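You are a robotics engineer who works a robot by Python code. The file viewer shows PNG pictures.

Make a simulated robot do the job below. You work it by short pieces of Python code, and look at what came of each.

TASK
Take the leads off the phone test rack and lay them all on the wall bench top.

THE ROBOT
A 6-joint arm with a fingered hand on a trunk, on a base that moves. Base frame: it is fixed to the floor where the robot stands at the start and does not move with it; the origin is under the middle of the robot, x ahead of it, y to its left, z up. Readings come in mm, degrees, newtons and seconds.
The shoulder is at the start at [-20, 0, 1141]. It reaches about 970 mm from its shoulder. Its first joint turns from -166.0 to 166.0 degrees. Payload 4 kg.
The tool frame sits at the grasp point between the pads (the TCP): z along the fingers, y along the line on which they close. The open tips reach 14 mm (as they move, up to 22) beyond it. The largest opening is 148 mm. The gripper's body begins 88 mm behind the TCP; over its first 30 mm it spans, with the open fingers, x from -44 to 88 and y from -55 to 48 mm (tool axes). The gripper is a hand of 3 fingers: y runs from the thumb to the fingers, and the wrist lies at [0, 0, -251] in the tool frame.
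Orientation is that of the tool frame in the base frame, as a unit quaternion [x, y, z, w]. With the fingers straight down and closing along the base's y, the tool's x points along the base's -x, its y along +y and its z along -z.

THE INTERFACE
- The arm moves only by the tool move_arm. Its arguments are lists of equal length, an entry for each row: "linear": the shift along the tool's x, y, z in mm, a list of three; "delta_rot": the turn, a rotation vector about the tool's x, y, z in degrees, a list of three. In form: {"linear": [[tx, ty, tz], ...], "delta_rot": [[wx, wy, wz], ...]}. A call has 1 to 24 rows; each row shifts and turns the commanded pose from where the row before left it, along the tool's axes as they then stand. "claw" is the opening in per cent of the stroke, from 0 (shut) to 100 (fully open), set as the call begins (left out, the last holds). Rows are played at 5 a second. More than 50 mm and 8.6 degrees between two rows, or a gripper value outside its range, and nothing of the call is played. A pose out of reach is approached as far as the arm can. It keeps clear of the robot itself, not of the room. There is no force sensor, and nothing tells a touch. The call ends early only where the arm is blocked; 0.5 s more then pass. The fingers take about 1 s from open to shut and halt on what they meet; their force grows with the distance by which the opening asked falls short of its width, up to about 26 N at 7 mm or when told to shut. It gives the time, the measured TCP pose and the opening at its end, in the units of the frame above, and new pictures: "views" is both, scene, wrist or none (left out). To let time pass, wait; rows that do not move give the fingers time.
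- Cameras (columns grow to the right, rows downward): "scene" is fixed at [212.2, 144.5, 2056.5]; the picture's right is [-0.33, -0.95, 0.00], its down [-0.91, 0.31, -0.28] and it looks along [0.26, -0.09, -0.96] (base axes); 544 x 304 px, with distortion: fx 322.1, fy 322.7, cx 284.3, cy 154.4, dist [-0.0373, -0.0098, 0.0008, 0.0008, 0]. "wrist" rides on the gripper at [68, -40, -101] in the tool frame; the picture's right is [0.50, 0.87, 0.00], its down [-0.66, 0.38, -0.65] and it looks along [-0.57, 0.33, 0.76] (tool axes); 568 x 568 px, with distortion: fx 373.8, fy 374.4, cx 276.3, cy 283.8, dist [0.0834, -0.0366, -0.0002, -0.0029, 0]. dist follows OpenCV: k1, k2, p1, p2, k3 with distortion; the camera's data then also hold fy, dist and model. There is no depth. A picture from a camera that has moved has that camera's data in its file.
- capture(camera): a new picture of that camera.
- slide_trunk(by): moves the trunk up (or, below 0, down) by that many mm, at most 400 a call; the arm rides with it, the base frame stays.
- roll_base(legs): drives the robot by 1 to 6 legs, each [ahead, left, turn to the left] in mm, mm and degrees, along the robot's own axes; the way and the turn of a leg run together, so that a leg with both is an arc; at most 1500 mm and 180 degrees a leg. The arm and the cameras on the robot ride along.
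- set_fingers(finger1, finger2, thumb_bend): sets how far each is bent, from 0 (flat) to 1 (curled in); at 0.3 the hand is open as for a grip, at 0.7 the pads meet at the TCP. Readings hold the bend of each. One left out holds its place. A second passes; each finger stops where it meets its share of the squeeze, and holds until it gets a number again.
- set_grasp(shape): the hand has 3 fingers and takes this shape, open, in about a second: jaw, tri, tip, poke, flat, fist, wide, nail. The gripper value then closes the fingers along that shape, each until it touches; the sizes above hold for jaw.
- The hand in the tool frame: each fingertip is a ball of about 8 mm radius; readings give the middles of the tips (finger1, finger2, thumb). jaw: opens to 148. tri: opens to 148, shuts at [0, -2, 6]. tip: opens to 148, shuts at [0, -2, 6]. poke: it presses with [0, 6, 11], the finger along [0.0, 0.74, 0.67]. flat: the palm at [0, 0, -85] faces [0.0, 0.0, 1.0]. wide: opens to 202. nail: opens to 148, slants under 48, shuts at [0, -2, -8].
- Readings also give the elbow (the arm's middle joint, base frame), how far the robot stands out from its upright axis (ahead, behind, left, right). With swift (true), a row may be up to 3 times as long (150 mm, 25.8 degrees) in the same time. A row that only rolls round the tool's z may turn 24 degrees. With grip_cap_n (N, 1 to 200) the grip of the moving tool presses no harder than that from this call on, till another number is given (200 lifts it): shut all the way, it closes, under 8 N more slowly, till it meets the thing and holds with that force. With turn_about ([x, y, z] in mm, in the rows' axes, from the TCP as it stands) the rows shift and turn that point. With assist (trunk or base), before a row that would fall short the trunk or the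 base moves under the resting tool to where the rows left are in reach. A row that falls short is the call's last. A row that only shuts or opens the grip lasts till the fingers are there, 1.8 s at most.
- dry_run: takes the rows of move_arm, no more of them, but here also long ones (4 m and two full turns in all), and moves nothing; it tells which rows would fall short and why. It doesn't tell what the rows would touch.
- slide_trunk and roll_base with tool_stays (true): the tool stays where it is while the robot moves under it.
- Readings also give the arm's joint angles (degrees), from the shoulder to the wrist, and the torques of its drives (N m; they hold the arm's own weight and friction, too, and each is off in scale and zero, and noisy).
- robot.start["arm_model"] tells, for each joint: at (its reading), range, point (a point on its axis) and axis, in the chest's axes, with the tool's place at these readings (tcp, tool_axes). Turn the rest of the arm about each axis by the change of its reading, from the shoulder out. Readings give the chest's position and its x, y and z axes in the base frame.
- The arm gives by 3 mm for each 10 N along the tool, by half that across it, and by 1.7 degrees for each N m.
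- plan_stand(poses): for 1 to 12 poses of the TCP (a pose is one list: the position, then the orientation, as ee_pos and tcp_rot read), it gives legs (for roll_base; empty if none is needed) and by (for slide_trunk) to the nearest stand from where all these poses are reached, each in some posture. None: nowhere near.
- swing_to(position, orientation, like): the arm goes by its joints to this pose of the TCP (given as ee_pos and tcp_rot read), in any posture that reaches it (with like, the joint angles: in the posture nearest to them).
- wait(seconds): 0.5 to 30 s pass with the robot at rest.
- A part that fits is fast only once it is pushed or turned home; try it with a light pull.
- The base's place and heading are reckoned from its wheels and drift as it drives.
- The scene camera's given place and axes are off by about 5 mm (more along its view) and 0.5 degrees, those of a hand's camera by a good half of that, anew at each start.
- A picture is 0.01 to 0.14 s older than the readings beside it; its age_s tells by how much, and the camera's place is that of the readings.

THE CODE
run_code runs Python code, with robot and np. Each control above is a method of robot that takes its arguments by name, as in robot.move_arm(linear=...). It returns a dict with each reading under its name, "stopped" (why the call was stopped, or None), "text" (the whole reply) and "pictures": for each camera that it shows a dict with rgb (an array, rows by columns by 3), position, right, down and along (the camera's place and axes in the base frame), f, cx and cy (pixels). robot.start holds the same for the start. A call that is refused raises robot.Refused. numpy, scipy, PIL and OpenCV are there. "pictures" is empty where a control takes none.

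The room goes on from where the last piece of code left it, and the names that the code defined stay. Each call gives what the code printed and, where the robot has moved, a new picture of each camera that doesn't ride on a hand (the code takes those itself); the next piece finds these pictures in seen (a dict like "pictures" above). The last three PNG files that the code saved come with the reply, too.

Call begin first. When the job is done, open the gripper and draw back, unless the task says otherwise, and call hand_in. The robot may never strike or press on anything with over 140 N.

Request:
begin()

```text
The code runs in /workdir/runs/start0.
time: 0.0
ee_pos: [344.5, -215.1, 1250.7]
tcp_rot: [0.0, 1.0, 0.0, 0.0]
finger_gap: 147.7
shape: jaw
bend: [0.3, 0.3, 0.3]
fingertips: [[70.5, 41.1, 6.1], [-71.1, 41.7, 5.7], [0.1, -82.1, 6.0]]
joint angles: [34.0, 0.0, 0.0, 92.1, 3.8, 82.4, -124.4]
joint torques: [1.28, -11.92, 0.0, -7.85, 0.04, 0.01, 0.13]
elbow: [55.2, -22.5, 1507.9]
trunk travel left (down, up): [-289.0, 28.0]
robot x, y, heading: [-0.1, 0.1, 0.2]
stands out: [426.0, 266.0, 371.0, 306.0]
chest position: [-48.6, 0.5, 1145.0]
chest axes: [[0.9933, 0.0, -0.1153], [0.0, 1.0, 0.0], [0.1153, 0.0, 0.9933]]
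at 0 s; pictures: scene
```

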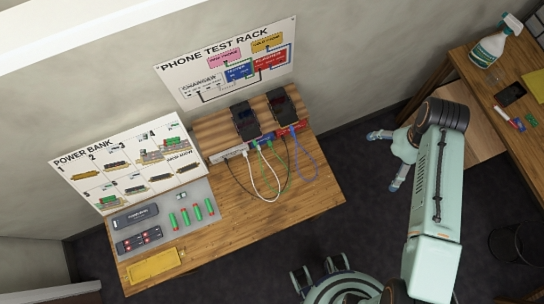

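```python
import cv2, json
from PIL import Image
print({k:v for k,v in robot.start.items() if k not in('pictures','text')})
def save(p,name,scale=1,crop=None):
    im=p['rgb'] if isinstance(p,dict) else p
    if crop: im=im[crop[1]:crop[3],crop[0]:crop[2]]
    im=cv2.resize(im,None,fx=scale,fy=scale,interpolation=cv2.INTER_CUBIC)
    Image.fromarray(im).save(name)
s=robot.capture(camera='scene')
print(s.keys())
sp=s['pictures']['scene']
print({k:v for k,v in sp.items() if k!='rgb'})
save(sp,'s.png',3)
save(sp,'s2.png',7,(170,70,350,230))
w=robot.capture(camera='wrist')['pictures']['wrist']
print({k:v for k,v in w.items() if k!='rgb'})
save(w,'w.png',1.5)
```

```text
{'stopped': None, 'time': 0.0, 'ee_pos': [344.5, -215.1, 1250.7], 'tcp_rot': [0.0, 1.0, 0.0, 0.0], 'finger_gap': 147.7, 'shape': 'jaw', 'bend': [0.3, 0.3, 0.3], 'fingertips': [[70.5, 41.1, 6.1], [-71.1, 41.7, 5.7], [0.1, -82.1, 6.0]], 'joint angles': [34.0, 0.0, 0.0, 92.1, 3.8, 82.4, -124.4], 'joint torques': [1.28, -11.92, 0.0, -7.85, 0.04, 0.01, 0.13], 'elbow': [55.2, -22.5, 1507.9], 'trunk travel left (down, up)': [-289.0, 28.0], 'robot x, y, heading': [-0.1, 0.1, 0.2], 'stands out': [426.0, 266.0, 371.0, 306.0], 'chest position': [-48.6, 0.5, 1145.0], 'chest axes': [[0.9933, 0.0, -0.1153], [0.0, 1.0, 0.0], [0.1153, 0.0, 0.9933]], 'arm_model': {'at': [34.03, 0.01, 0.0, 92.06, 3.76, 82.4, -124.36], 'range': [[-164.0, 164.0], [-84.0, 118.0], [0.0, 0.0], [2.0, 147.0], [-164.0, 164.0], [-115.0, 115.0], [-172.0, 172.0]], 'point': [[30.0, 0.0, -167.5], [30.0, 0.0, 0.0], [30.0, 0.0, 112.3], [61.5, -21.3, 374.4], [154.3, -83.9, 408.4], [348.9, -215.3, 399.9], [357.1, -215.3, 330.4]], 'axis': [[0.0, 0.0, -1.0], [0.5596, 0.8288, 0.0], [0.0, 0.0, 0.0], [0.5596, 0.8288, 0.0], [0.8282, -0.5592, -0.036], [0.5603, 0.8257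, 0.0656], [0.1165, -0.0002, -0.9932]], 'slides': [False, False, False, False, False, False, False], 'tcp': [378.1, -215.4, 151.0], 'tool_axes': [[-0.9932, -0.0003, -0.1165], [-0.0003, 1.0, -0.0002], [0.1165, -0.0002, -0.9932]]}}
dict_keys(['stopped', 'text', 'taken', 'pictures'])
{'position': array([ 212.2,  144.5, 2056.5]), 'right': array([-0.3269, -0.9451,  0.    ]), 'down': array([-0.908 ,  0.3141, -0.2774]), 'along': array([ 0.2621, -0.0907, -0.9608]), 'f': 322.1, 'cx': 284.3, 'cy': 154.4, 'fy': 322.7, 'dist': array([-0.0373, -0.0098,  0.0008,  0.0008,  0.    ]), 'model': 'radial', 'age_s': 0.054}
{'position': array([ 276.5, -255.8, 1351.5]), 'right': array([-4.999e-01,  8.662e-01, -5.000e-04]), 'down': array([0.6541, 0.3778, 0.6553]), 'along': array([ 0.5678,  0.3273, -0.7553]), 'f': 373.8, 'cx': 276.3, 'cy': 283.8, 'fy': 374.4, 'dist': array([ 0.0834, -0.0366, -0.0002, -0.0029,  0.    ]), 'model': 'radial', 'age_s': 0.05}
at 0 s; pictures: s.png, s2.png, w.png
```

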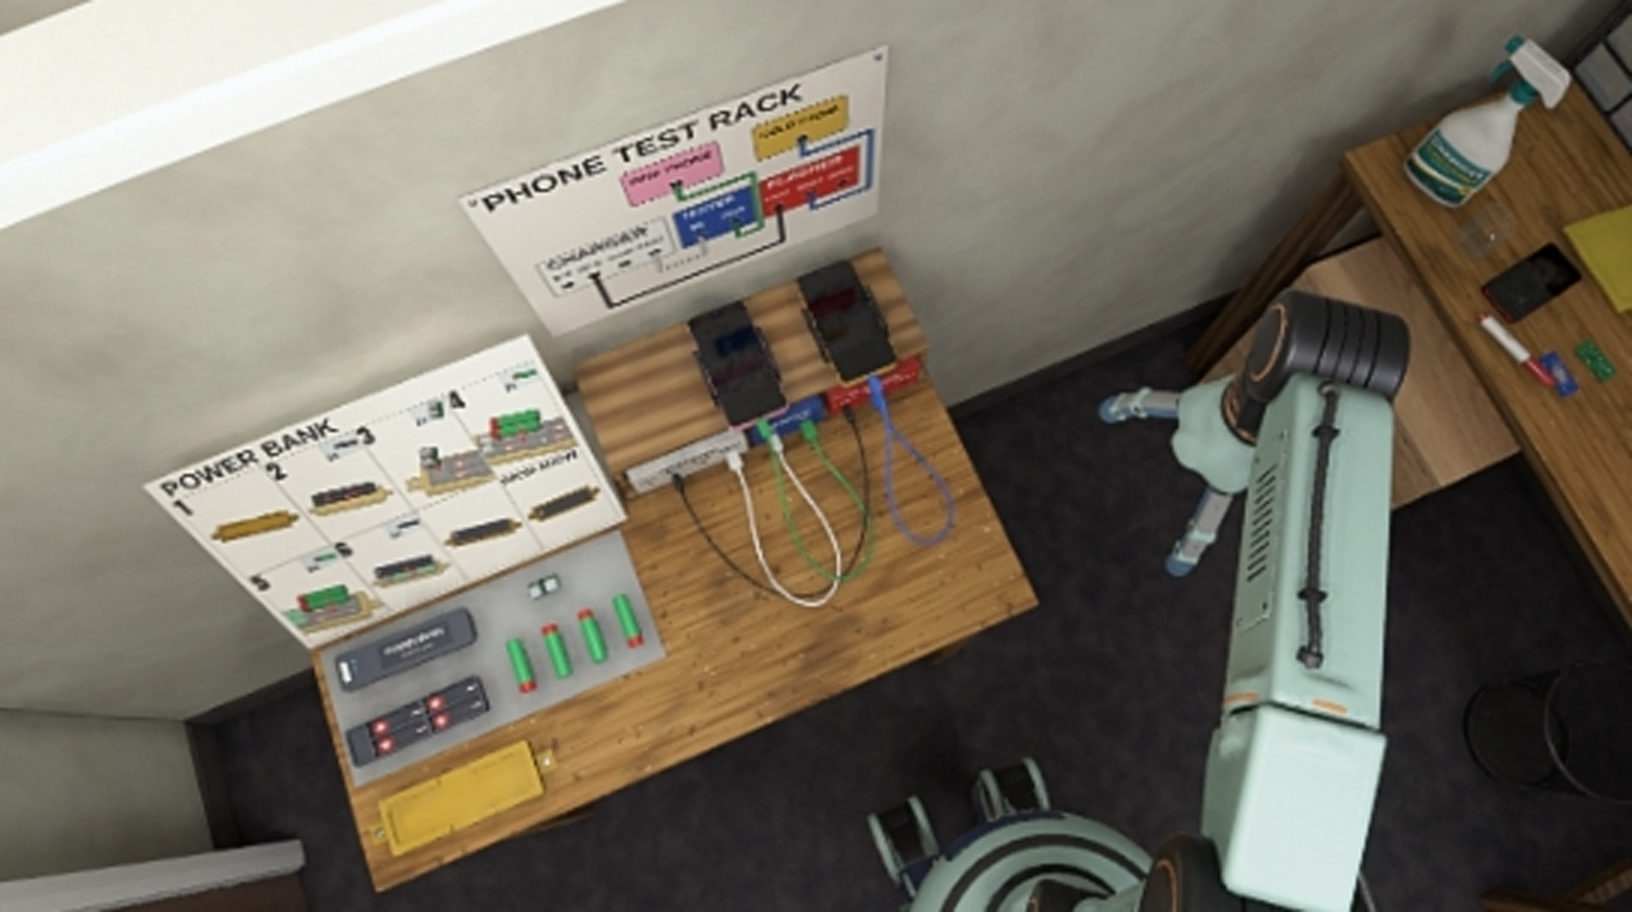

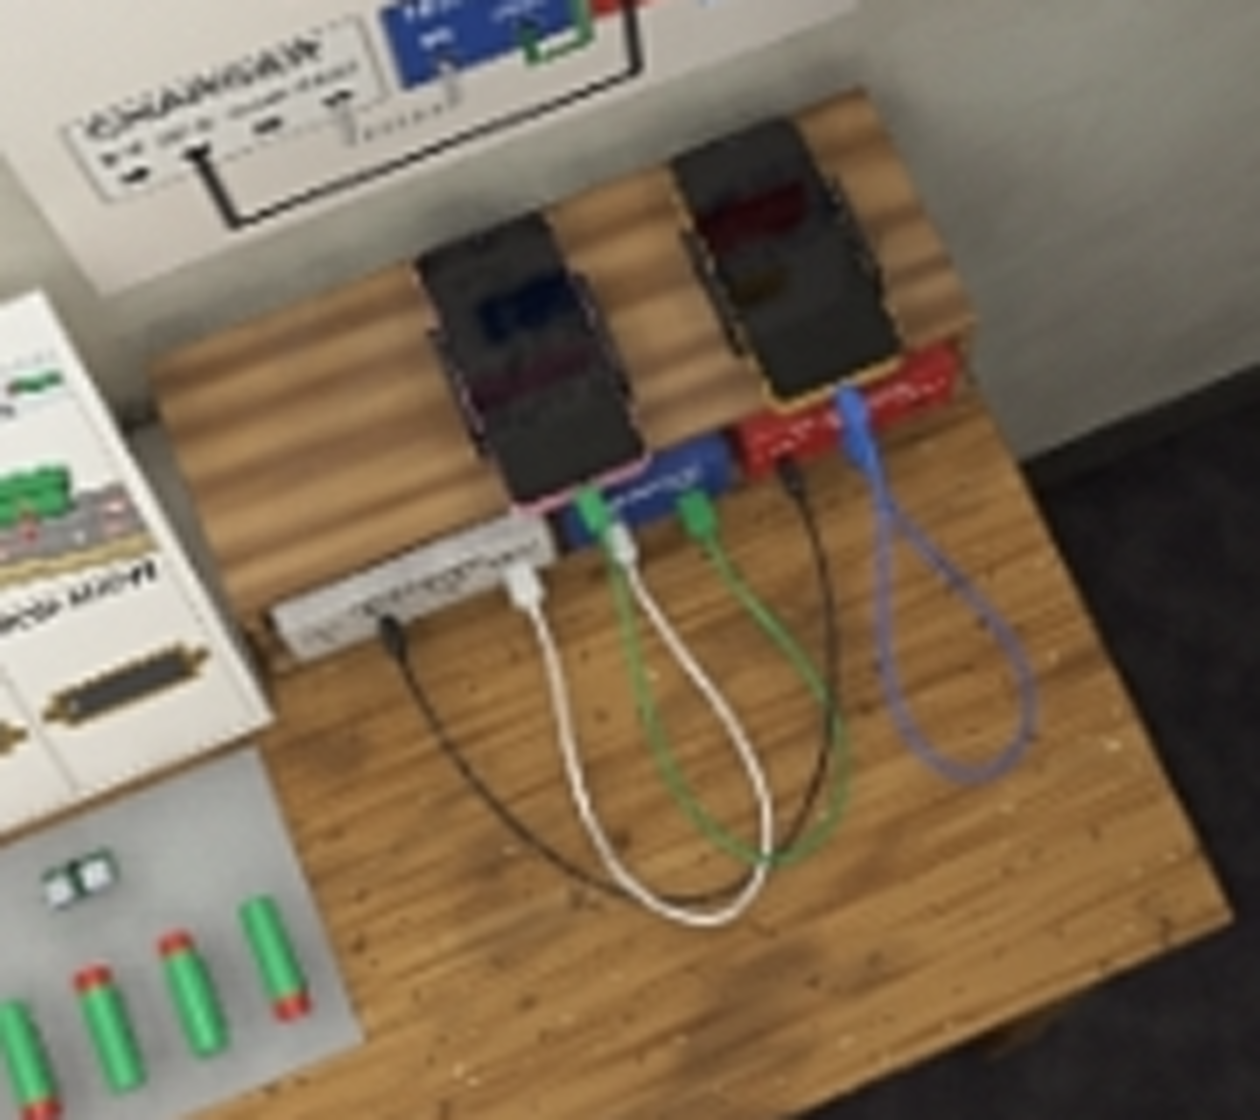

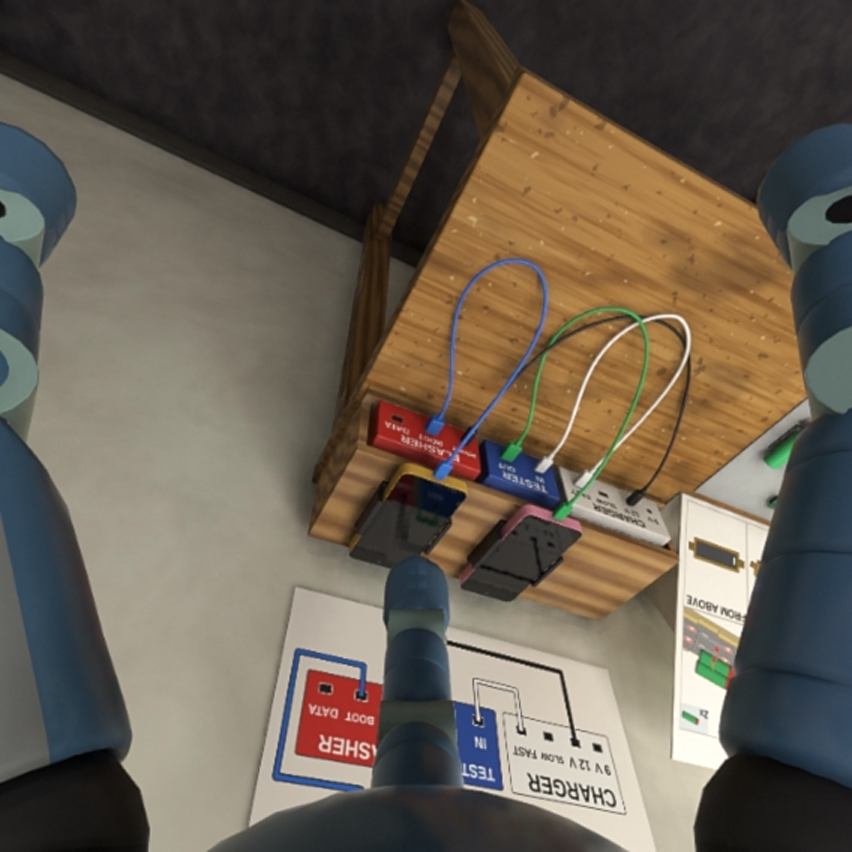

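```python
from scipy.spatial.transform import Rotation as Rot
np.set_printoptions(precision=1,suppress=True)
def K(p): return np.array([[p['f'],0,p['cx']],[0,p.get('fy',p['f']),p['cy']],[0,0,1]])
def Rc(p): return np.array([p['right'],p['down'],p['along']])
def ray(p,u,v):
    x=cv2.undistortPoints(np.array([[[u,v]]],float),K(p),np.array(p['dist'],float))[0,0]
    d=Rc(p).T@np.array([x[0],x[1],1]); return np.array(p['position'],float),d/np.linalg.norm(d)
def proj(p,X):
    X=np.atleast_2d(np.array(X,float)); c=(Rc(p)@(X-p['position']).T).T
    return cv2.projectPoints(c,np.zeros(3),np.zeros(3),K(p),np.array(p['dist'],float))[0][:,0]
def onz(p,u,v,z):
    o,d=ray(p,u,v); return o+d*(z-o[2])/d[2]
def onplane(p,u,v,ax,val):
    o,d=ray(p,u,v); return o+d*(val-o[ax])/d[ax]
def tri(obs):
    A=np.zeros((3,3));b=np.zeros(3);rs=[]
    for p,u,v in obs:
        o,d=ray(p,u,v);M=np.eye(3)-np.outer(d,d);A+=M;b+=M@o;rs.append((o,M))
    X=np.linalg.solve(A,b)
    return X,np.array([np.linalg.norm(M@(X-o)) for o,M in rs])
s0=sp;w0=w
def S2(x,y): return (s0,170+(x+.5)/7-.5,70+(y+.5)/7-.5)
def W(x,y): return (w0,(x+.5)/1.5-.5,(y+.5)/1.5-.5)
for n,a,b in [('corner',S2(1232,917),W(523,69)),('blue phone',S2(849,405),W(443,470)),('green phone',S2(592,510),W(563,511)),('green tester',S2(697,517),W(511,452)),('white tester',S2(622,545),W(544,464)),('white ch',S2(524,587),W(584,478)),('black ch',S2(392,637),W(635,497)),('shelf back r',S2(864,88),W(309,534)),('shelf back l',S2(150,362),W(599,619)),('shelf front l',S2(232,612),W(677,556))]:
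    print(n,*tri([a,b]))
save(w0,'w.png',4,(220,150,500,420))
```

```text
corner [ 303.7 -136.3  811.9] [4.7 4.7]
blue phone [612.1 -21.5 944.2] [7.5 7.5]
green phone [601.  125.4 943.7] [6.9 6.9]
green tester [603.2  69.9 876. ] [8.8 8.8]
white tester [600.4 114.6 876.1] [7.8 7.8]
white ch [596.2 172.9 873.9] [8.1 8.1]
black ch [592.  249.9 873.5] [7.1 7.1]
shelf back r [788.7 -94.6 934.6] [7.4 7.4]
shelf back l [763.1 325.2 930.8] [6.6 6.6]
shelf front l [616.3 322.1 920.3] [5.5 5.5]
at 0 s; pictures: w.png
```

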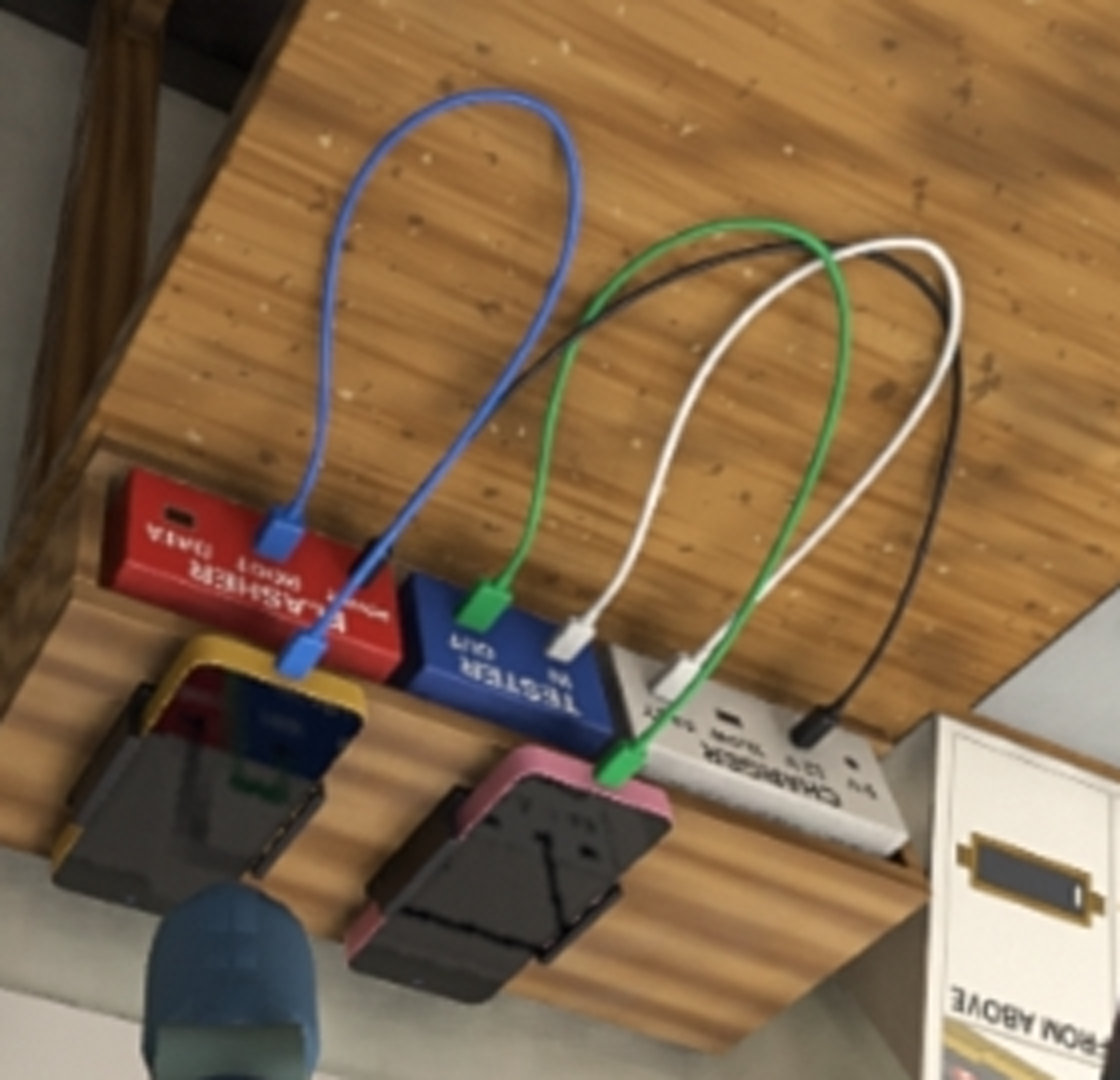

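```python
st={'r':robot.start}
def upd(r):
    st['r']=r; return r
def pose():
    r=st['r']; return np.array(r['ee_pos'],float),Rot.from_quat(r['tcp_rot'])
def rows_to(P,R,p0=None,R0=None,step=40,astep=7,n=None):
    if p0 is None: p0,R0=pose()
    P=np.array(P,float)
    rv=(R0.inv()*R).as_rotvec(degrees=True)
    if n is None: n=int(max(1,np.ceil(np.linalg.norm(P-p0)/step),np.ceil(np.linalg.norm(rv)/astep)))
    lin=[];rot=[];Rk=R0
    for i in range(n):
        lin.append(Rk.inv().apply((P-p0)/n).tolist());rot.append((rv/n).tolist())
        Rk=Rk*Rot.from_rotvec(rv/n,degrees=True)
    return lin,rot
def info(r=None):
    r=r or st['r']
    print('t',r['time'],'pos',r['ee_pos'],'q',r['tcp_rot'],'gap',r['finger_gap'],'stopped',r['stopped'],'\n  J',r['joint angles'],'T',r['joint torques'],'\n  tips',r['fingertips'],r['bend'])
def go(P,R=None,step=40,astep=7,claw=None,quiet=False,**kw):
    if R is None: R=pose()[1]
    lin,rot=rows_to(P,R,step=step,astep=astep)
    for i in range(0,len(lin),24):
        a=dict(linear=lin[i:i+24],delta_rot=rot[i:i+24],**kw)
        if claw is not None: a['claw']=claw
        r=upd(robot.move_arm(**a))
        if r['stopped']: print('STOPPED',r['stopped']); break
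    if not quiet: info()
    return r
def dry(P,R):
    lin,rot=rows_to(P,R,n=12)
    print(robot.dry_run(linear=lin,delta_rot=rot)['text'])
def wcap(): return robot.capture(camera='wrist')['pictures']['wrist']
Rdown=Rot.from_quat([0,1,0,0])
def Rt(pitch,roll=0,yaw=0):
    # pitch: degrees of tool z below the horizontal; roll 0: tool y = +Y
    return Rot.from_euler('z',yaw,degrees=True)*Rot.from_euler('y',-(90-pitch),degrees=True)*Rdown*Rot.from_euler('z',roll,degrees=True)
print(Rt(20).as_matrix().round(2))
for roll in (0,30,-90,90,180):
    print(roll); dry([430,100,1100],Rt(40,roll))
r=go([400,-100,1180],Rt(90,30))
w1=wcap(); save(w1,'w1.png',2)
r=go([420,120,1120],Rt(90,30))
w2=wcap(); save(w2,'w2.png',2)
```

```text
[[-0.3  0.   0.9]
 [ 0.   1.   0. ]
 [-0.9  0.  -0.3]]
0
every row is in reach
fingertips at the last pose, as now bent (base frame): [[388.0, 141.0, 1042.0], [479.0, 141.0, 1151.0], [434.0, 18.0, 1096.0]]
30
every row is in reach
fingertips at the last pose, as now bent (base frame): [[408.0, 171.0, 1065.0], [486.0, 100.0, 1159.0], [408.0, 29.0, 1065.0]]
-90
every row is in reach
fingertips at the last pose, as now bent (base frame): [[407.0, 29.0, 1065.0], [407.0, 171.0, 1065.0], [486.0, 100.0, 1159.0]]
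90
would fall short: row 11, 12 (row 11: the arm can't take that pose from this posture; short by 27.0 mm and 7.0 degrees; another posture of the arm reaches the last pose; with assist the robot looks for a place from which the rows are in reach)
fingertips at the last pose, as now bent (base frame): [[460.0, 171.0, 1127.0], [460.0, 29.0, 1127.0], [381.0, 100.0, 1033.0]]
180
would fall short: row 11, 12 (row 11: joint 3, 4 at its end (1 is at the shoulder); short by 9.0 mm and 4.0 degrees; another posture of the arm reaches the last pose; with assist the robot looks for a place from which the rows are in reach)
fingertips at the last pose, as now bent (base frame): [[479.0, 59.0, 1151.0], [388.0, 59.0, 1042.0], [434.0, 182.0, 1096.0]]
t 1.5 pos [400.1, -101.6, 1180.1] q [0.26, 0.966, -0.002, 0.0] gap 147.7 stopped None 
  J [14.7, 1.8, 0.0, 100.5, 1.6, 71.3, -75.0] T [1.29, -13.16, 0.02, -7.43, 0.11, -0.03, 0.14] 
  tips [[70.5, 41.1, 6.1], [-71.1, 41.7, 5.7], [0.1, -82.1, 6.0]] [0.3, 0.3, 0.3]
t 3.3 pos [419.2, 123.0, 1122.2] q [0.257, 0.966, 0.0, 0.001] gap 147.7 stopped None 
  J [-16.8, 7.9, 0.0, 102.7, -2.3, 63.1, -42.3] T [0.75, -14.6, -0.13, -7.17, 0.07, 0.1, 0.14] 
  tips [[70.5, 41.1, 6.1], [-71.1, 41.7, 5.7], [0.1, -82.1, 6.0]] [0.3, 0.3, 0.3]
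at 3 s; pictures: scene, w1.png, w2.png
```

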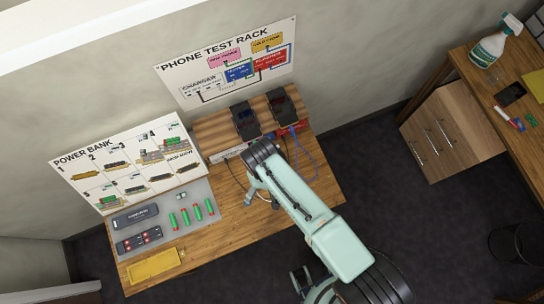

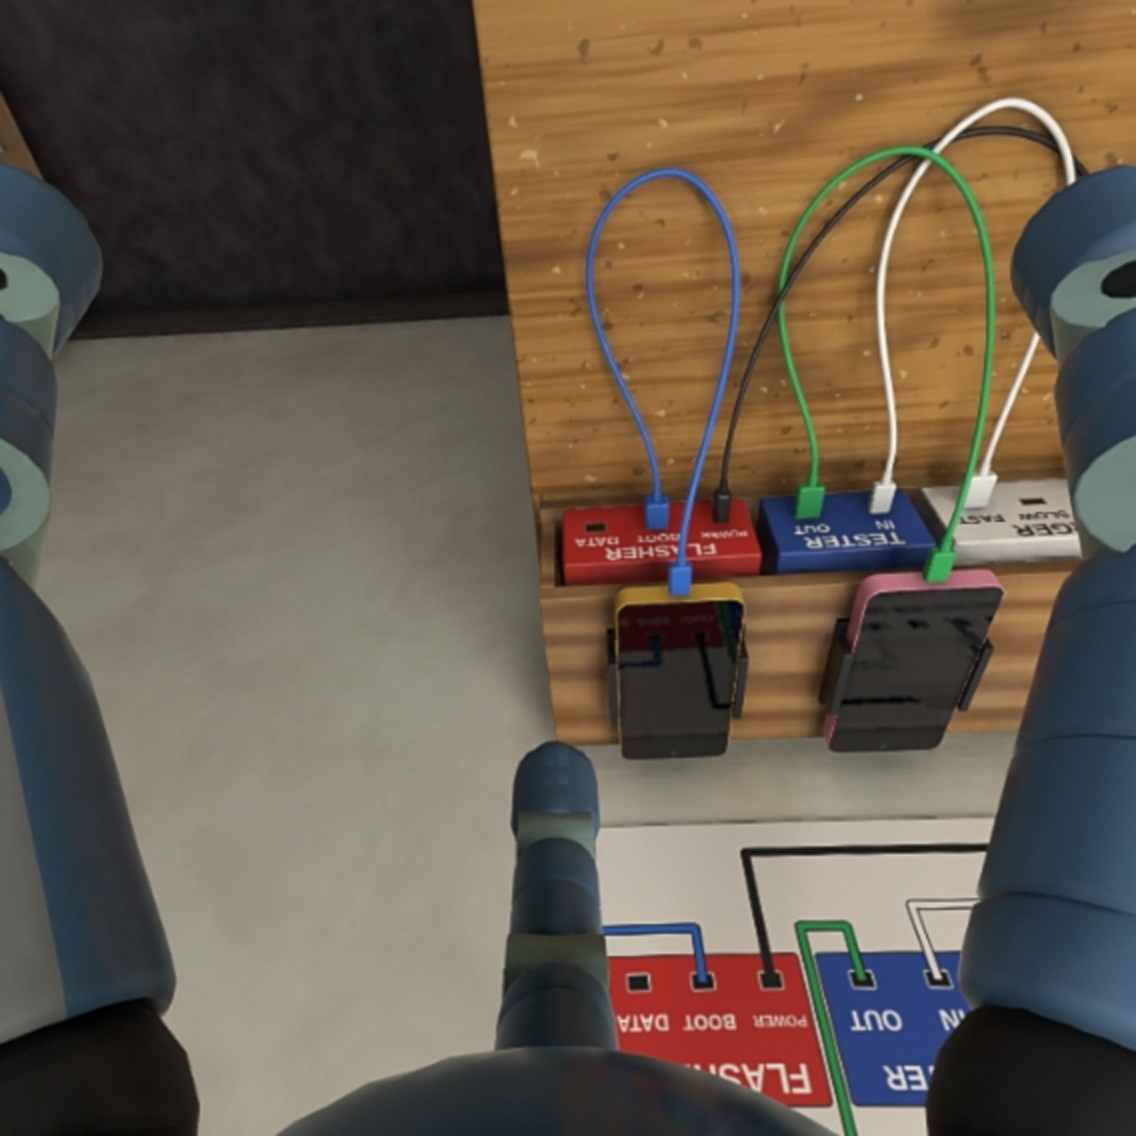

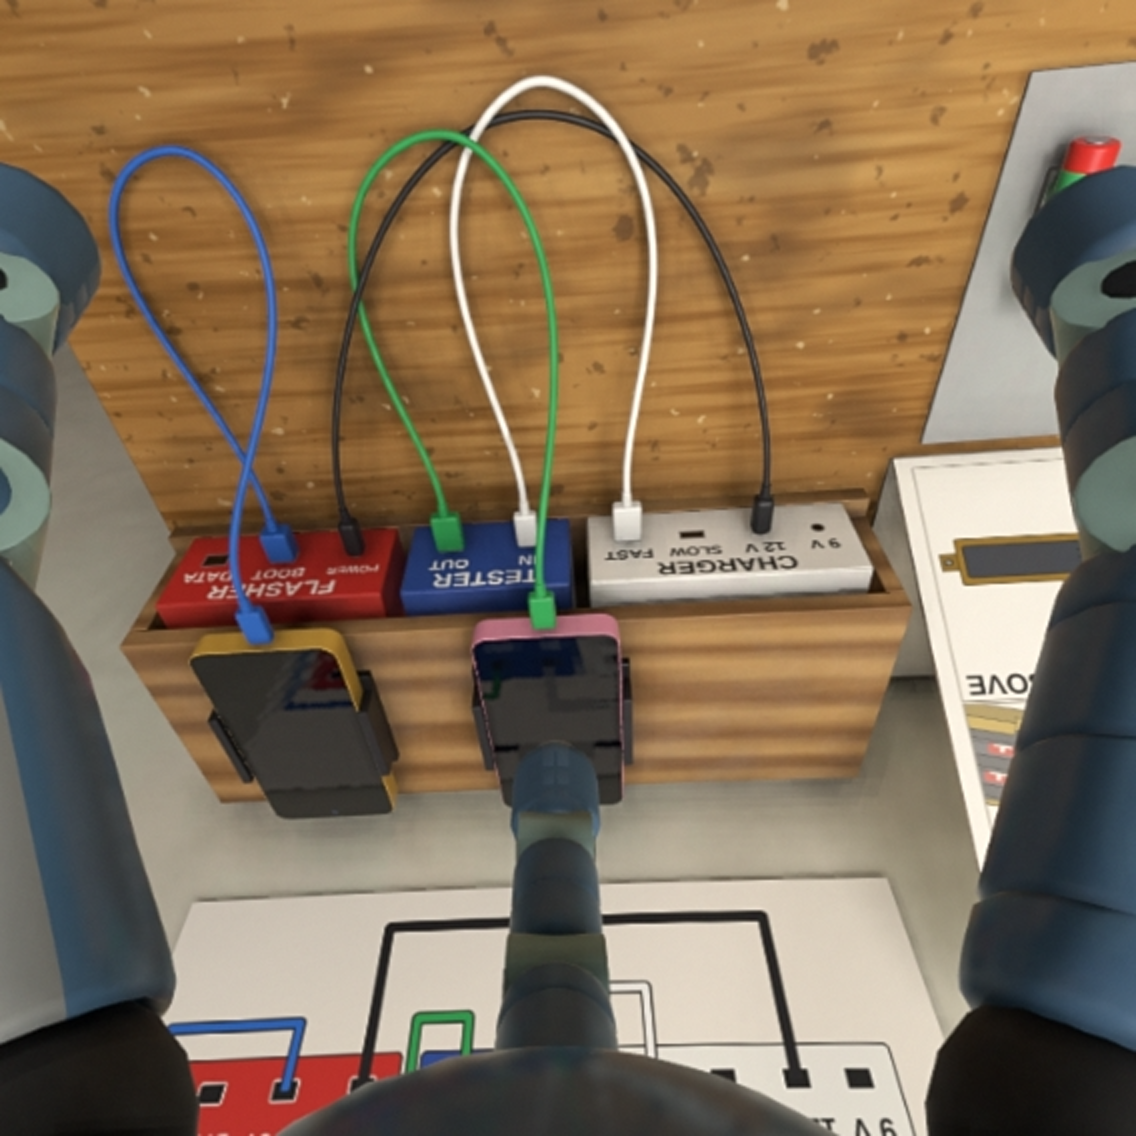

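```python
def Z(p,x,y,s=2,c=(0,0)): return (p,c[0]+(x+.5)/s-.5,c[1]+(y+.5)/s-.5)
def Z0(x,y): return Z(w0,x,y,4,(220,150))
pts={'blueP':((300,657),(680,579),(255,625)),
'greenP':((619,765),(939,565),(542,610)),
'blueF':((280,535),(657,512),(278,544)),
'blackF':((372,562),(722,505),(350,536)),
'greenT':((484,606),(810,501),(447,531)),
'whiteT':((571,640),(882,497),(525,529)),
'whiteC':((678,677),(980,490),(627,521)),
'blackC':((813,727),None,(763,514)),
'spot':((788,148),(859,97),(368,69)),
'shelfFR':(None,(542,589),(122,646)),
'shelfBR':(None,(556,744),(221,801)),
'shelfFL':((926,880),None,(909,601)),
'shelfBL':((715,1056),None,(859,777)),
}
for n,(a,b,c) in pts.items():
    o=[]
    if a:o.append(Z0(*a))
    if b:o.append(Z(w1,*b))
    if c:o.append(Z(w2,*c))
    print(n,*tri(o))
r=upd(robot.wait(seconds=0.5));info()
for sh in ['jaw','tri','tip','nail']:
    r=upd(robot.set_grasp(shape=sh))
    for c in [40,25,15,8,0]:
        r=upd(robot.move_arm(linear=[[0,0,0]],delta_rot=[[0,0,0]],claw=c))
        print(sh,c,r['finger_gap'],r['fingertips'],r['bend'])
        if c==8: globals()['im_'+sh]=wcap()
save(np.vstack([np.hstack([im_jaw['rgb'],im_tri['rgb']]),np.hstack([im_tip['rgb'],im_nail['rgb']])]),'w.png',1)
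```

```text
blueP [611.8 -29.6 953.5] [1.7 0.8 1. ]
greenP [601.  115.2 953. ] [1.1 0.9 0.5]
blueF [611.7 -36.4 887.9] [1.3 1.  0.4]
blackF [606.1   4.9 887.3] [1.  0.8 0.4]
greenT [602.8  60.2 887.4] [1.3 0.8 0.9]
whiteT [600.1 104.6 887.9] [1.2 1.  0.4]
whiteC [596.1 162.7 886. ] [1.7 1.9 0.8]
blackC [593.2 238.9 883.1] [0.5 0.5]
spot [392.   44.5 849.8] [1.3 0.9 0.5]
shelfFR [ 636.5 -110.1  938.8] [3.1 3.1]
shelfBR [ 791.2 -101.3  938.4] [0.5 0.5]
shelfFL [615.2 310.2 928.5] [0.9 0.9]
shelfBL [773.3 324.3 932.4] [0. 0.]
t 3.8 pos [419.1, 122.8, 1121.9] q [0.257, 0.966, 0.002, 0.001] gap 147.7 stopped None 
  J [-16.6, 7.7, 0.0, 102.9, -2.0, 62.8, -42.6] T [0.62, -14.53, 0.01, -7.15, 0.09, 0.07, 0.09] 
  tips [[70.5, 41.1, 6.1], [-71.1, 41.7, 5.7], [0.1, -82.1, 6.0]] [0.3, 0.3, 0.3]
jaw 40 58.3 [[32.0, 18.2, 5.6], [-31.9, 18.0, 6.3], [-0.2, -37.1, 5.8]] [0.54, 0.54, 0.54]
jaw 25 33.8 [[13.8, 7.8, 2.3], [-14.8, 7.5, 1.7], [0.1, -20.4, 2.4]] [0.67, 0.67, 0.61]
jaw 15 22.9 [[13.6, 8.3, 4.9], [-14.1, 8.3, 5.2], [0.0, -18.0, 4.1]] [0.66, 0.66, 0.63]
jaw 8 11.7 [[11.8, 6.5, 6.1], [-11.7, 6.1, 6.3], [-0.4, -14.2, 6.4]] [0.67, 0.67, 0.67]
jaw 0 0.0 [[4.9, 3.3, 6.4], [-4.7, 2.9, 5.7], [-0.1, -6.5, 5.8]] [0.71, 0.71, 0.7]
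tri 40 53.7 [[24.2, 13.7, 3.5], [-24.8, 13.4, 3.8], [0.0, -34.1, 3.6]] [0.6, 0.59, 0.54]
tri 25 35.4 [[21.3, 13.1, 5.6], [-22.1, 13.1, 6.6], [-0.1, -25.1, 5.7]] [0.61, 0.6, 0.61]
tri 15 21.3 [[16.2, 9.0, 6.5], [-16.0, 9.6, 5.8], [0.4, -18.3, 6.0]] [0.64, 0.64, 0.64]
tri 8 12.0 [[10.9, 7.4, 5.8], [-11.5, 6.8, 6.2], [0.2, -12.3, 5.6]] [0.67, 0.67, 0.67]
tri 0 0.1 [[5.9, 3.1, 6.3], [-5.6, 3.1, 6.3], [0.2, -6.6, 5.8]] [0.71, 0.7, 0.7]
tip 40 53.9 [[25.1, 14.2, 4.2], [-25.7, 13.7, 4.2], [-0.1, -33.7, 3.8]] [0.59, 0.59, 0.54]
tip 25 34.5 [[18.5, 10.7, 4.1], [-18.1, 10.9, 4.0], [-0.1, -21.6, 5.0]] [0.63, 0.64, 0.61]
tip 15 20.2 [[13.8, 9.4, 4.9], [-14.7, 8.7, 5.4], [0.1, -16.6, 6.7]] [0.65, 0.66, 0.64]
tip 8 10.4 [[10.3, 5.6, 6.6], [-10.9, 6.4, 5.7], [-0.6, -13.6, 6.3]] [0.68, 0.68, 0.67]
tip 0 0.1 [[5.0, 4.5, 5.8], [-6.3, 4.2, 6.3], [0.6, -5.1, 5.7]] [0.7, 0.7, 0.7]
nail 40 54.7 [[32.0, 17.8, -2.6], [-31.6, 17.3, -2.4], [-0.7, -37.9, -1.1]] [0.56, 0.56, 0.42]
nail 25 37.3 [[23.2, 12.4, -8.2], [-23.0, 13.8, -7.9], [0.9, -28.1, -8.1]] [0.64, 0.64, 0.53]
nail 15 22.2 [[16.8, 9.1, -7.7], [-16.0, 9.7, -8.4], [0.4, -19.1, -7.5]] [0.7, 0.7, 0.57]
nail 8 11.7 [[11.2, 6.6, -8.8], [-10.8, 6.0, -9.5], [0.4, -13.4, -9.8]] [0.73, 0.73, 0.6]
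nail 0 0.1 [[5.5, 4.3, -8.1], [-6.1, 3.6, -7.2], [-0.7, -6.1, -8.1]] [0.75, 0.75, 0.65]
at 34 s; pictures: scene, w.png
```

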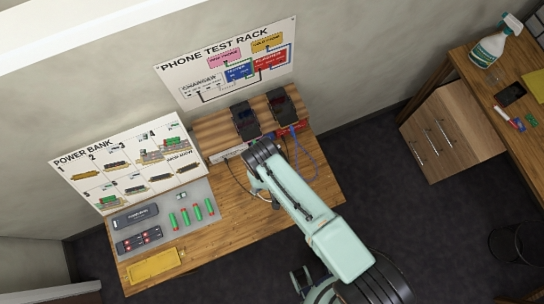

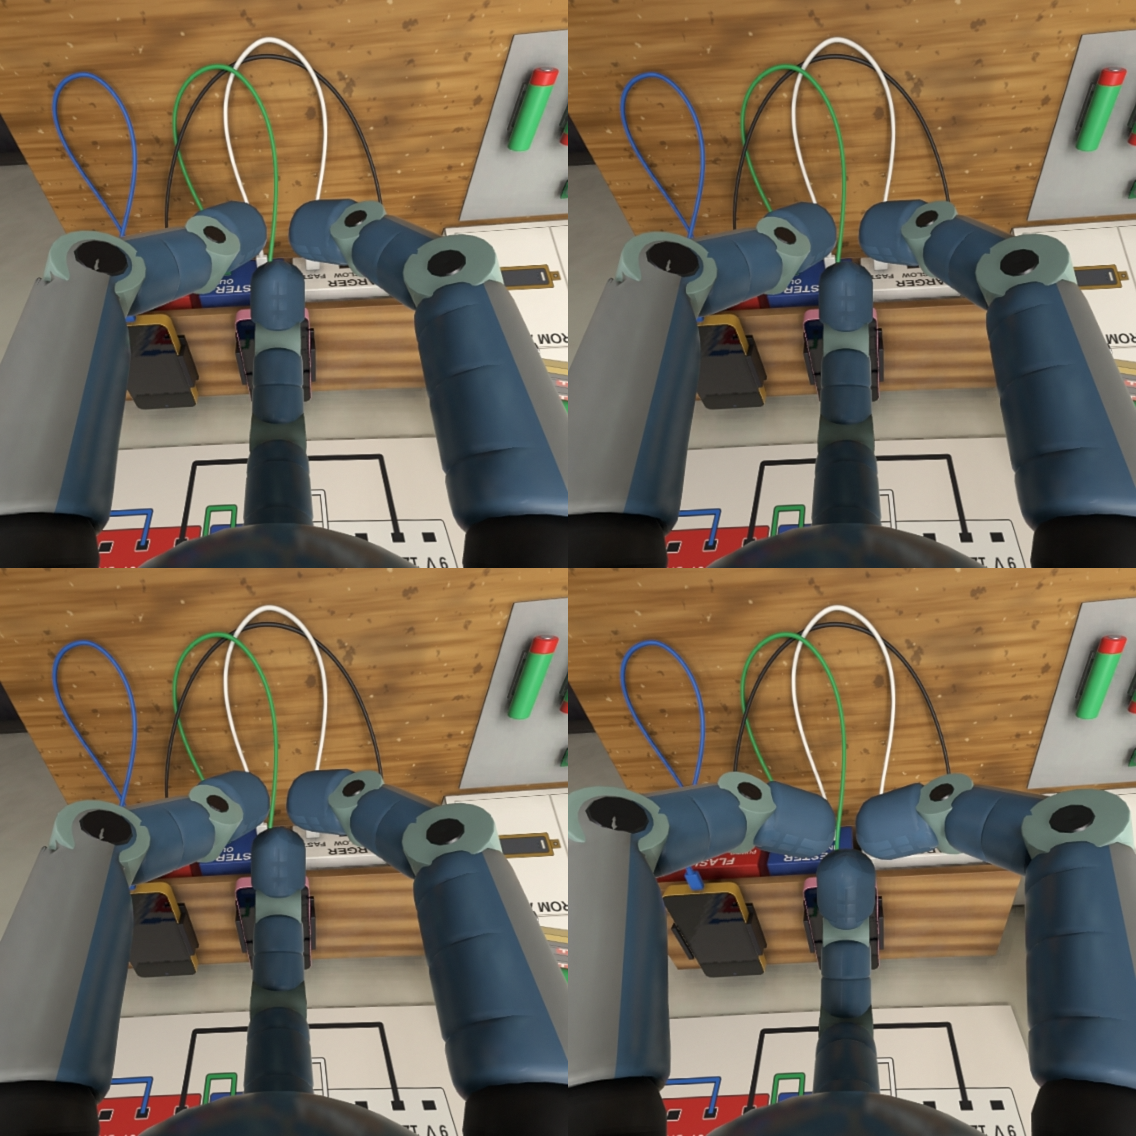

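```python
r=upd(robot.set_grasp(shape='tip'))
views=[]
def snap(name=None,scale=2):
    r=upd(robot.wait(seconds=0.5))
    p=wcap(); p['P'],p['R']=pose(); views.append(p)
    if name: save(p,name,scale)
    return p
snap()
go([450,100,1080],Rt(75,0));snap()
go([470,60,1060],Rt(60,-45));snap('a.png')
dry([490,100,1030],Rt(40,-90,4))
dry([520,0,1000],Rt(20,-90,4))
```

```text
t 36.6 pos [449.4, 98.3, 1078.3] q [-0.001, 0.991, -0.001, 0.13] gap 146.9 stopped None 
  J [-14.5, 5.9, 0.0, 114.7, -8.6, 38.9, -69.8] T [0.81, -13.98, 0.0, -6.74, -0.01, -0.28, 0.18] 
  tips [[71.2, 41.0, 6.1], [-71.1, 41.4, 5.7], [0.3, -82.1, 6.2]] [0.3, 0.3, 0.3]
t 39.0 pos [470.1, 60.6, 1059.2] q [-0.373, 0.892, -0.098, 0.237] gap 146.9 stopped None 
  J [-9.8, 3.7, 0.0, 126.3, -22.7, 15.0, -105.3] T [0.31, -12.86, 0.02, -6.43, 0.0, -0.49, 0.14] 
  tips [[71.2, 41.0, 6.1], [-71.1, 41.4, 5.7], [0.3, -82.1, 6.2]] [0.3, 0.3, 0.3]
every row is in reach
fingertips at the last pose, as now bent (base frame): [[473.0, 28.0, 996.0], [464.0, 169.0, 996.0], [547.0, 103.0, 1091.0]]
would fall short: row 8, 9, 10, 11, 12 (row 8: joint 4 at its end (1 is at the shoulder); short by 9.0 mm and 5.0 degrees; the last pose is in reach with the trunk moved by -150.0 mm; with assist the robot looks for a place from which the rows are in reach)
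fingertips at the last pose, as now bent (base frame): [[516.0, -72.0, 960.0], [507.0, 70.0, 961.0], [553.0, 1.0, 1076.0]]
at 39 s; pictures: scene, a.png
```

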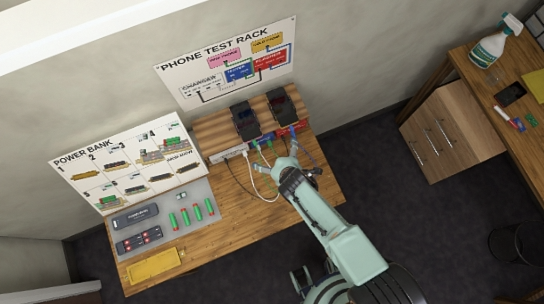

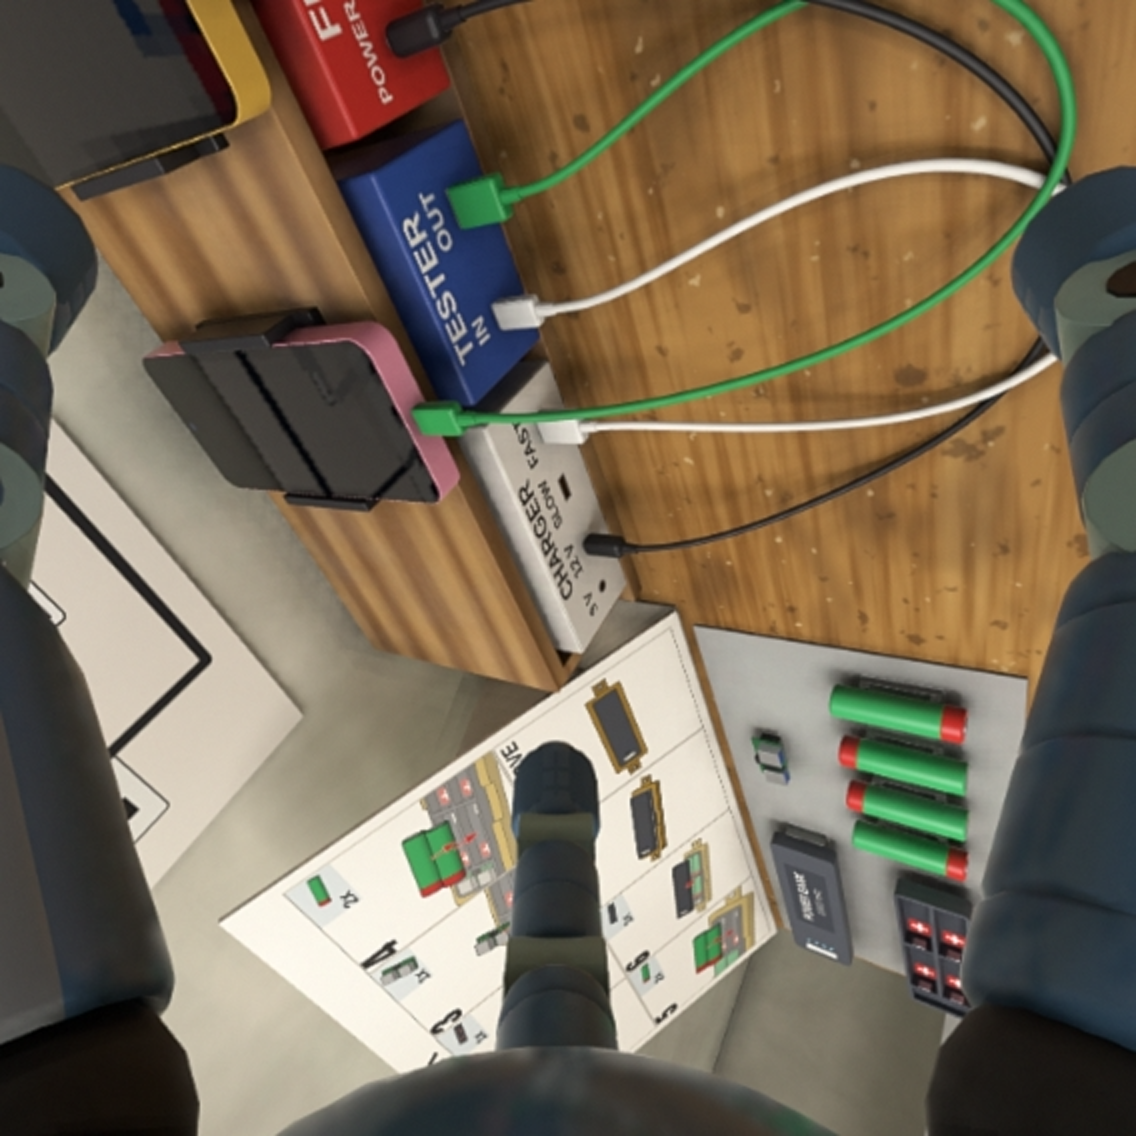

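```python
go([420,60,1250],Rt(90,-45),quiet=True);snap()
ims=[]
go([330,200,1330],Rt(90,-90),quiet=True);ims.append(snap()['rgb']);info()
go([330,100,1330],Rt(90,0),quiet=True);snap()
go([330,-100,1330],Rt(90,110),quiet=True);ims.append(snap()['rgb']);info()
go([250,-280,1330],Rt(90,170),quiet=True);ims.append(snap()['rgb']);info()
go([250,-280,1330],Rt(90,220),quiet=True);ims.append(snap()['rgb']);info()
ims=[np.rot90(i,2) for i in ims]
save(np.vstack([np.hstack(ims[:2]),np.hstack(ims[2:])]),'w.png',1.3)
```

```text
t 43.7 pos [331.0, 199.9, 1329.2] q [0.708, -0.706, 0.002, -0.004] gap 146.9 stopped None 
  J [-34.0, -2.0, 0.0, 81.4, -3.9, 94.8, -146.7] T [0.67, -11.1, 0.24, -7.61, 0.09, -0.04, 0.16] 
  tips [[71.2, 41.0, 6.1], [-71.1, 41.4, 5.7], [0.3, -82.1, 6.2]] [0.3, 0.3, 0.3]
t 51.2 pos [329.9, -100.8, 1332.0] q [0.82, 0.572, 0.003, -0.003] gap 146.9 stopped None 
  J [19.1, -8.7, 0.0, 87.7, 2.6, 94.8, 1.3] T [0.94, -9.22, 0.02, -7.41, 0.05, 0.04, 0.13] 
  tips [[71.2, 41.0, 6.1], [-71.1, 41.4, 5.7], [0.3, -82.1, 6.2]] [0.3, 0.3, 0.3]
t 54.0 pos [250.9, -279.4, 1330.0] q [0.996, 0.091, 0.0, 0.002] gap 146.9 stopped None 
  J [52.0, -2.9, 0.0, 83.8, 5.1, 94.8, 28.3] T [1.23, -10.56, -0.09, -7.47, 0.08, 0.01, 0.17] 
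  tips [[71.2, 41.0, 6.1], [-71.1, 41.4, 5.7], [0.3, -82.1, 6.2]] [0.3, 0.3, 0.3]
t 56.4 pos [248.1, -281.6, 1329.5] q [0.939, -0.343, 0.0, 0.002] gap 146.9 stopped None 
  J [52.3, -2.8, 0.0, 83.8, 5.1, 94.9, 78.5] T [1.71, -10.35, 0.04, -7.53, 0.13, 0.02, 0.1] 
  tips [[71.2, 41.0, 6.1], [-71.1, 41.4, 5.7], [0.3, -82.1, 6.2]] [0.3, 0.3, 0.3]
at 56 s; pictures: scene, w.png
```

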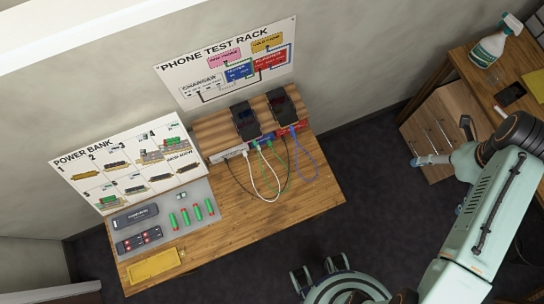

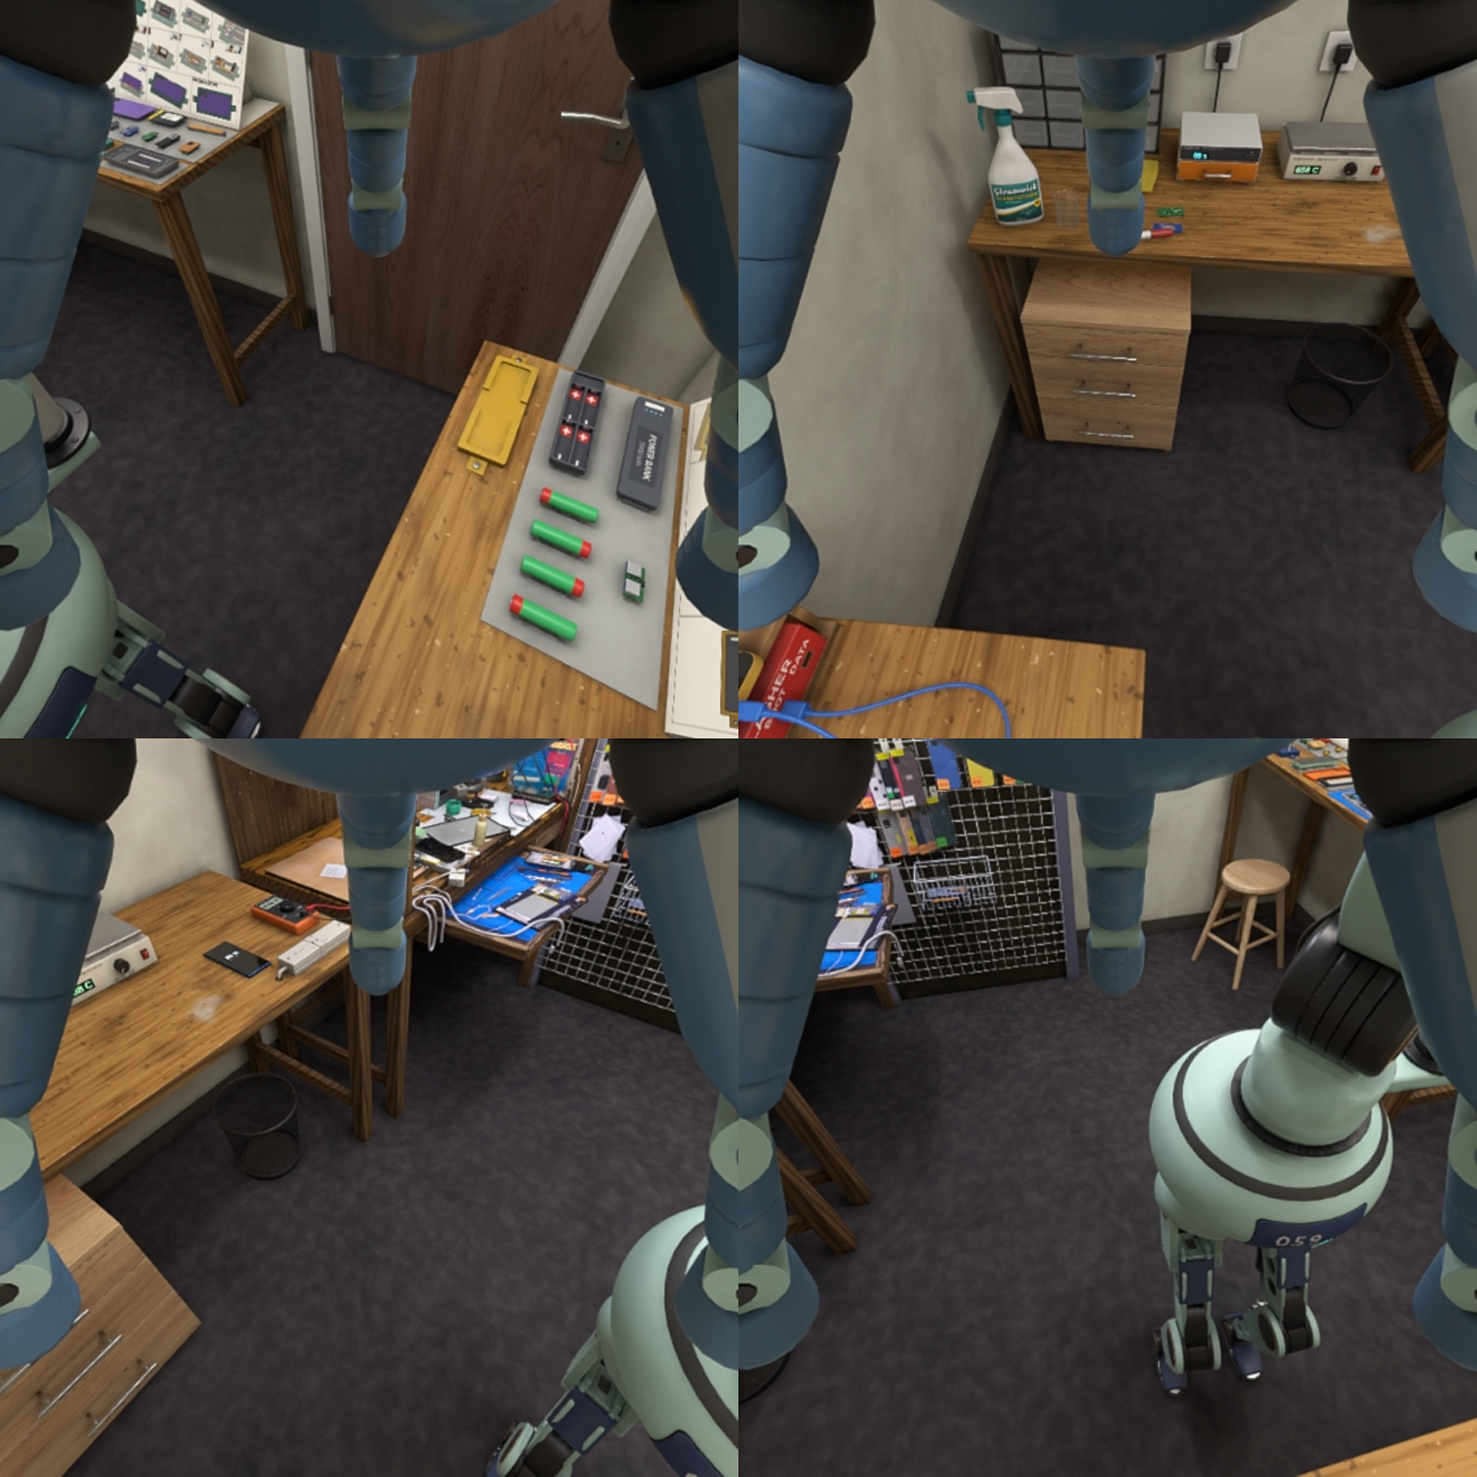

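```python
ims=[]
def look(az,pitch,P):
    go(P,Rt(pitch,30,az),quiet=True); p=snap(); ims.append(np.rot90(p['rgb'],2)); info()
look(-140,65,[200,-400,1350])
look(-90,55,[300,-400,1350])
look(0,55,[480,-50,1350])
look(100,60,[280,380,1350])
save(np.vstack([np.hstack(ims[:2]),np.hstack(ims[2:])]),'w.png',1.4)
```

```text
t 58.9 pos [201.8, -399.2, 1351.1] q [0.973, 0.084, -0.178, 0.124] gap 146.9 stopped None 
  J [53.1, 6.8, 0.0, 72.5, -19.8, 95.1, 25.2] T [1.9, -13.6, -0.1, -7.31, -0.28, 0.0, 0.18] 
  tips [[71.2, 41.0, 6.1], [-71.1, 41.4, 5.7], [0.3, -82.1, 6.2]] [0.3, 0.3, 0.3]
t 61.3 pos [298.7, -400.9, 1349.8] q [0.827, 0.477, -0.148, 0.259] gap 146.9 stopped None 
  J [43.8, -0.9, 0.0, 84.9, -21.9, 67.9, -8.5] T [1.61, -11.79, 0.25, -8.03, -0.31, -0.34, 0.15] 
  tips [[71.2, 41.0, 6.1], [-71.1, 41.4, 5.7], [0.3, -82.1, 6.2]] [0.3, 0.3, 0.3]
t 64.9 pos [479.3, -48.8, 1348.6] q [0.247, 0.921, 0.077, 0.29] gap 146.9 stopped None 
  J [9.0, -10.2, 0.0, 93.6, 7.0, 55.6, -70.8] T [1.05, -9.72, 0.05, -7.97, 0.2, -0.61, 0.14] 
  tips [[71.2, 41.0, 6.1], [-71.1, 41.4, 5.7], [0.3, -82.1, 6.2]] [0.3, 0.3, 0.3]
t 68.9 pos [279.8, 376.4, 1349.0] q [-0.555, 0.791, 0.233, 0.107] gap 146.9 stopped None 
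  J [-43.2, -0.5, 0.0, 82.7, 21.0, 77.3, -119.7] T [0.21, -12.04, 0.1, -7.86, 0.47, -0.28, 0.15] 
  tips [[71.2, 41.0, 6.1], [-71.1, 41.4, 5.7], [0.3, -82.1, 6.2]] [0.3, 0.3, 0.3]
at 69 s; pictures: scene, w.png
```

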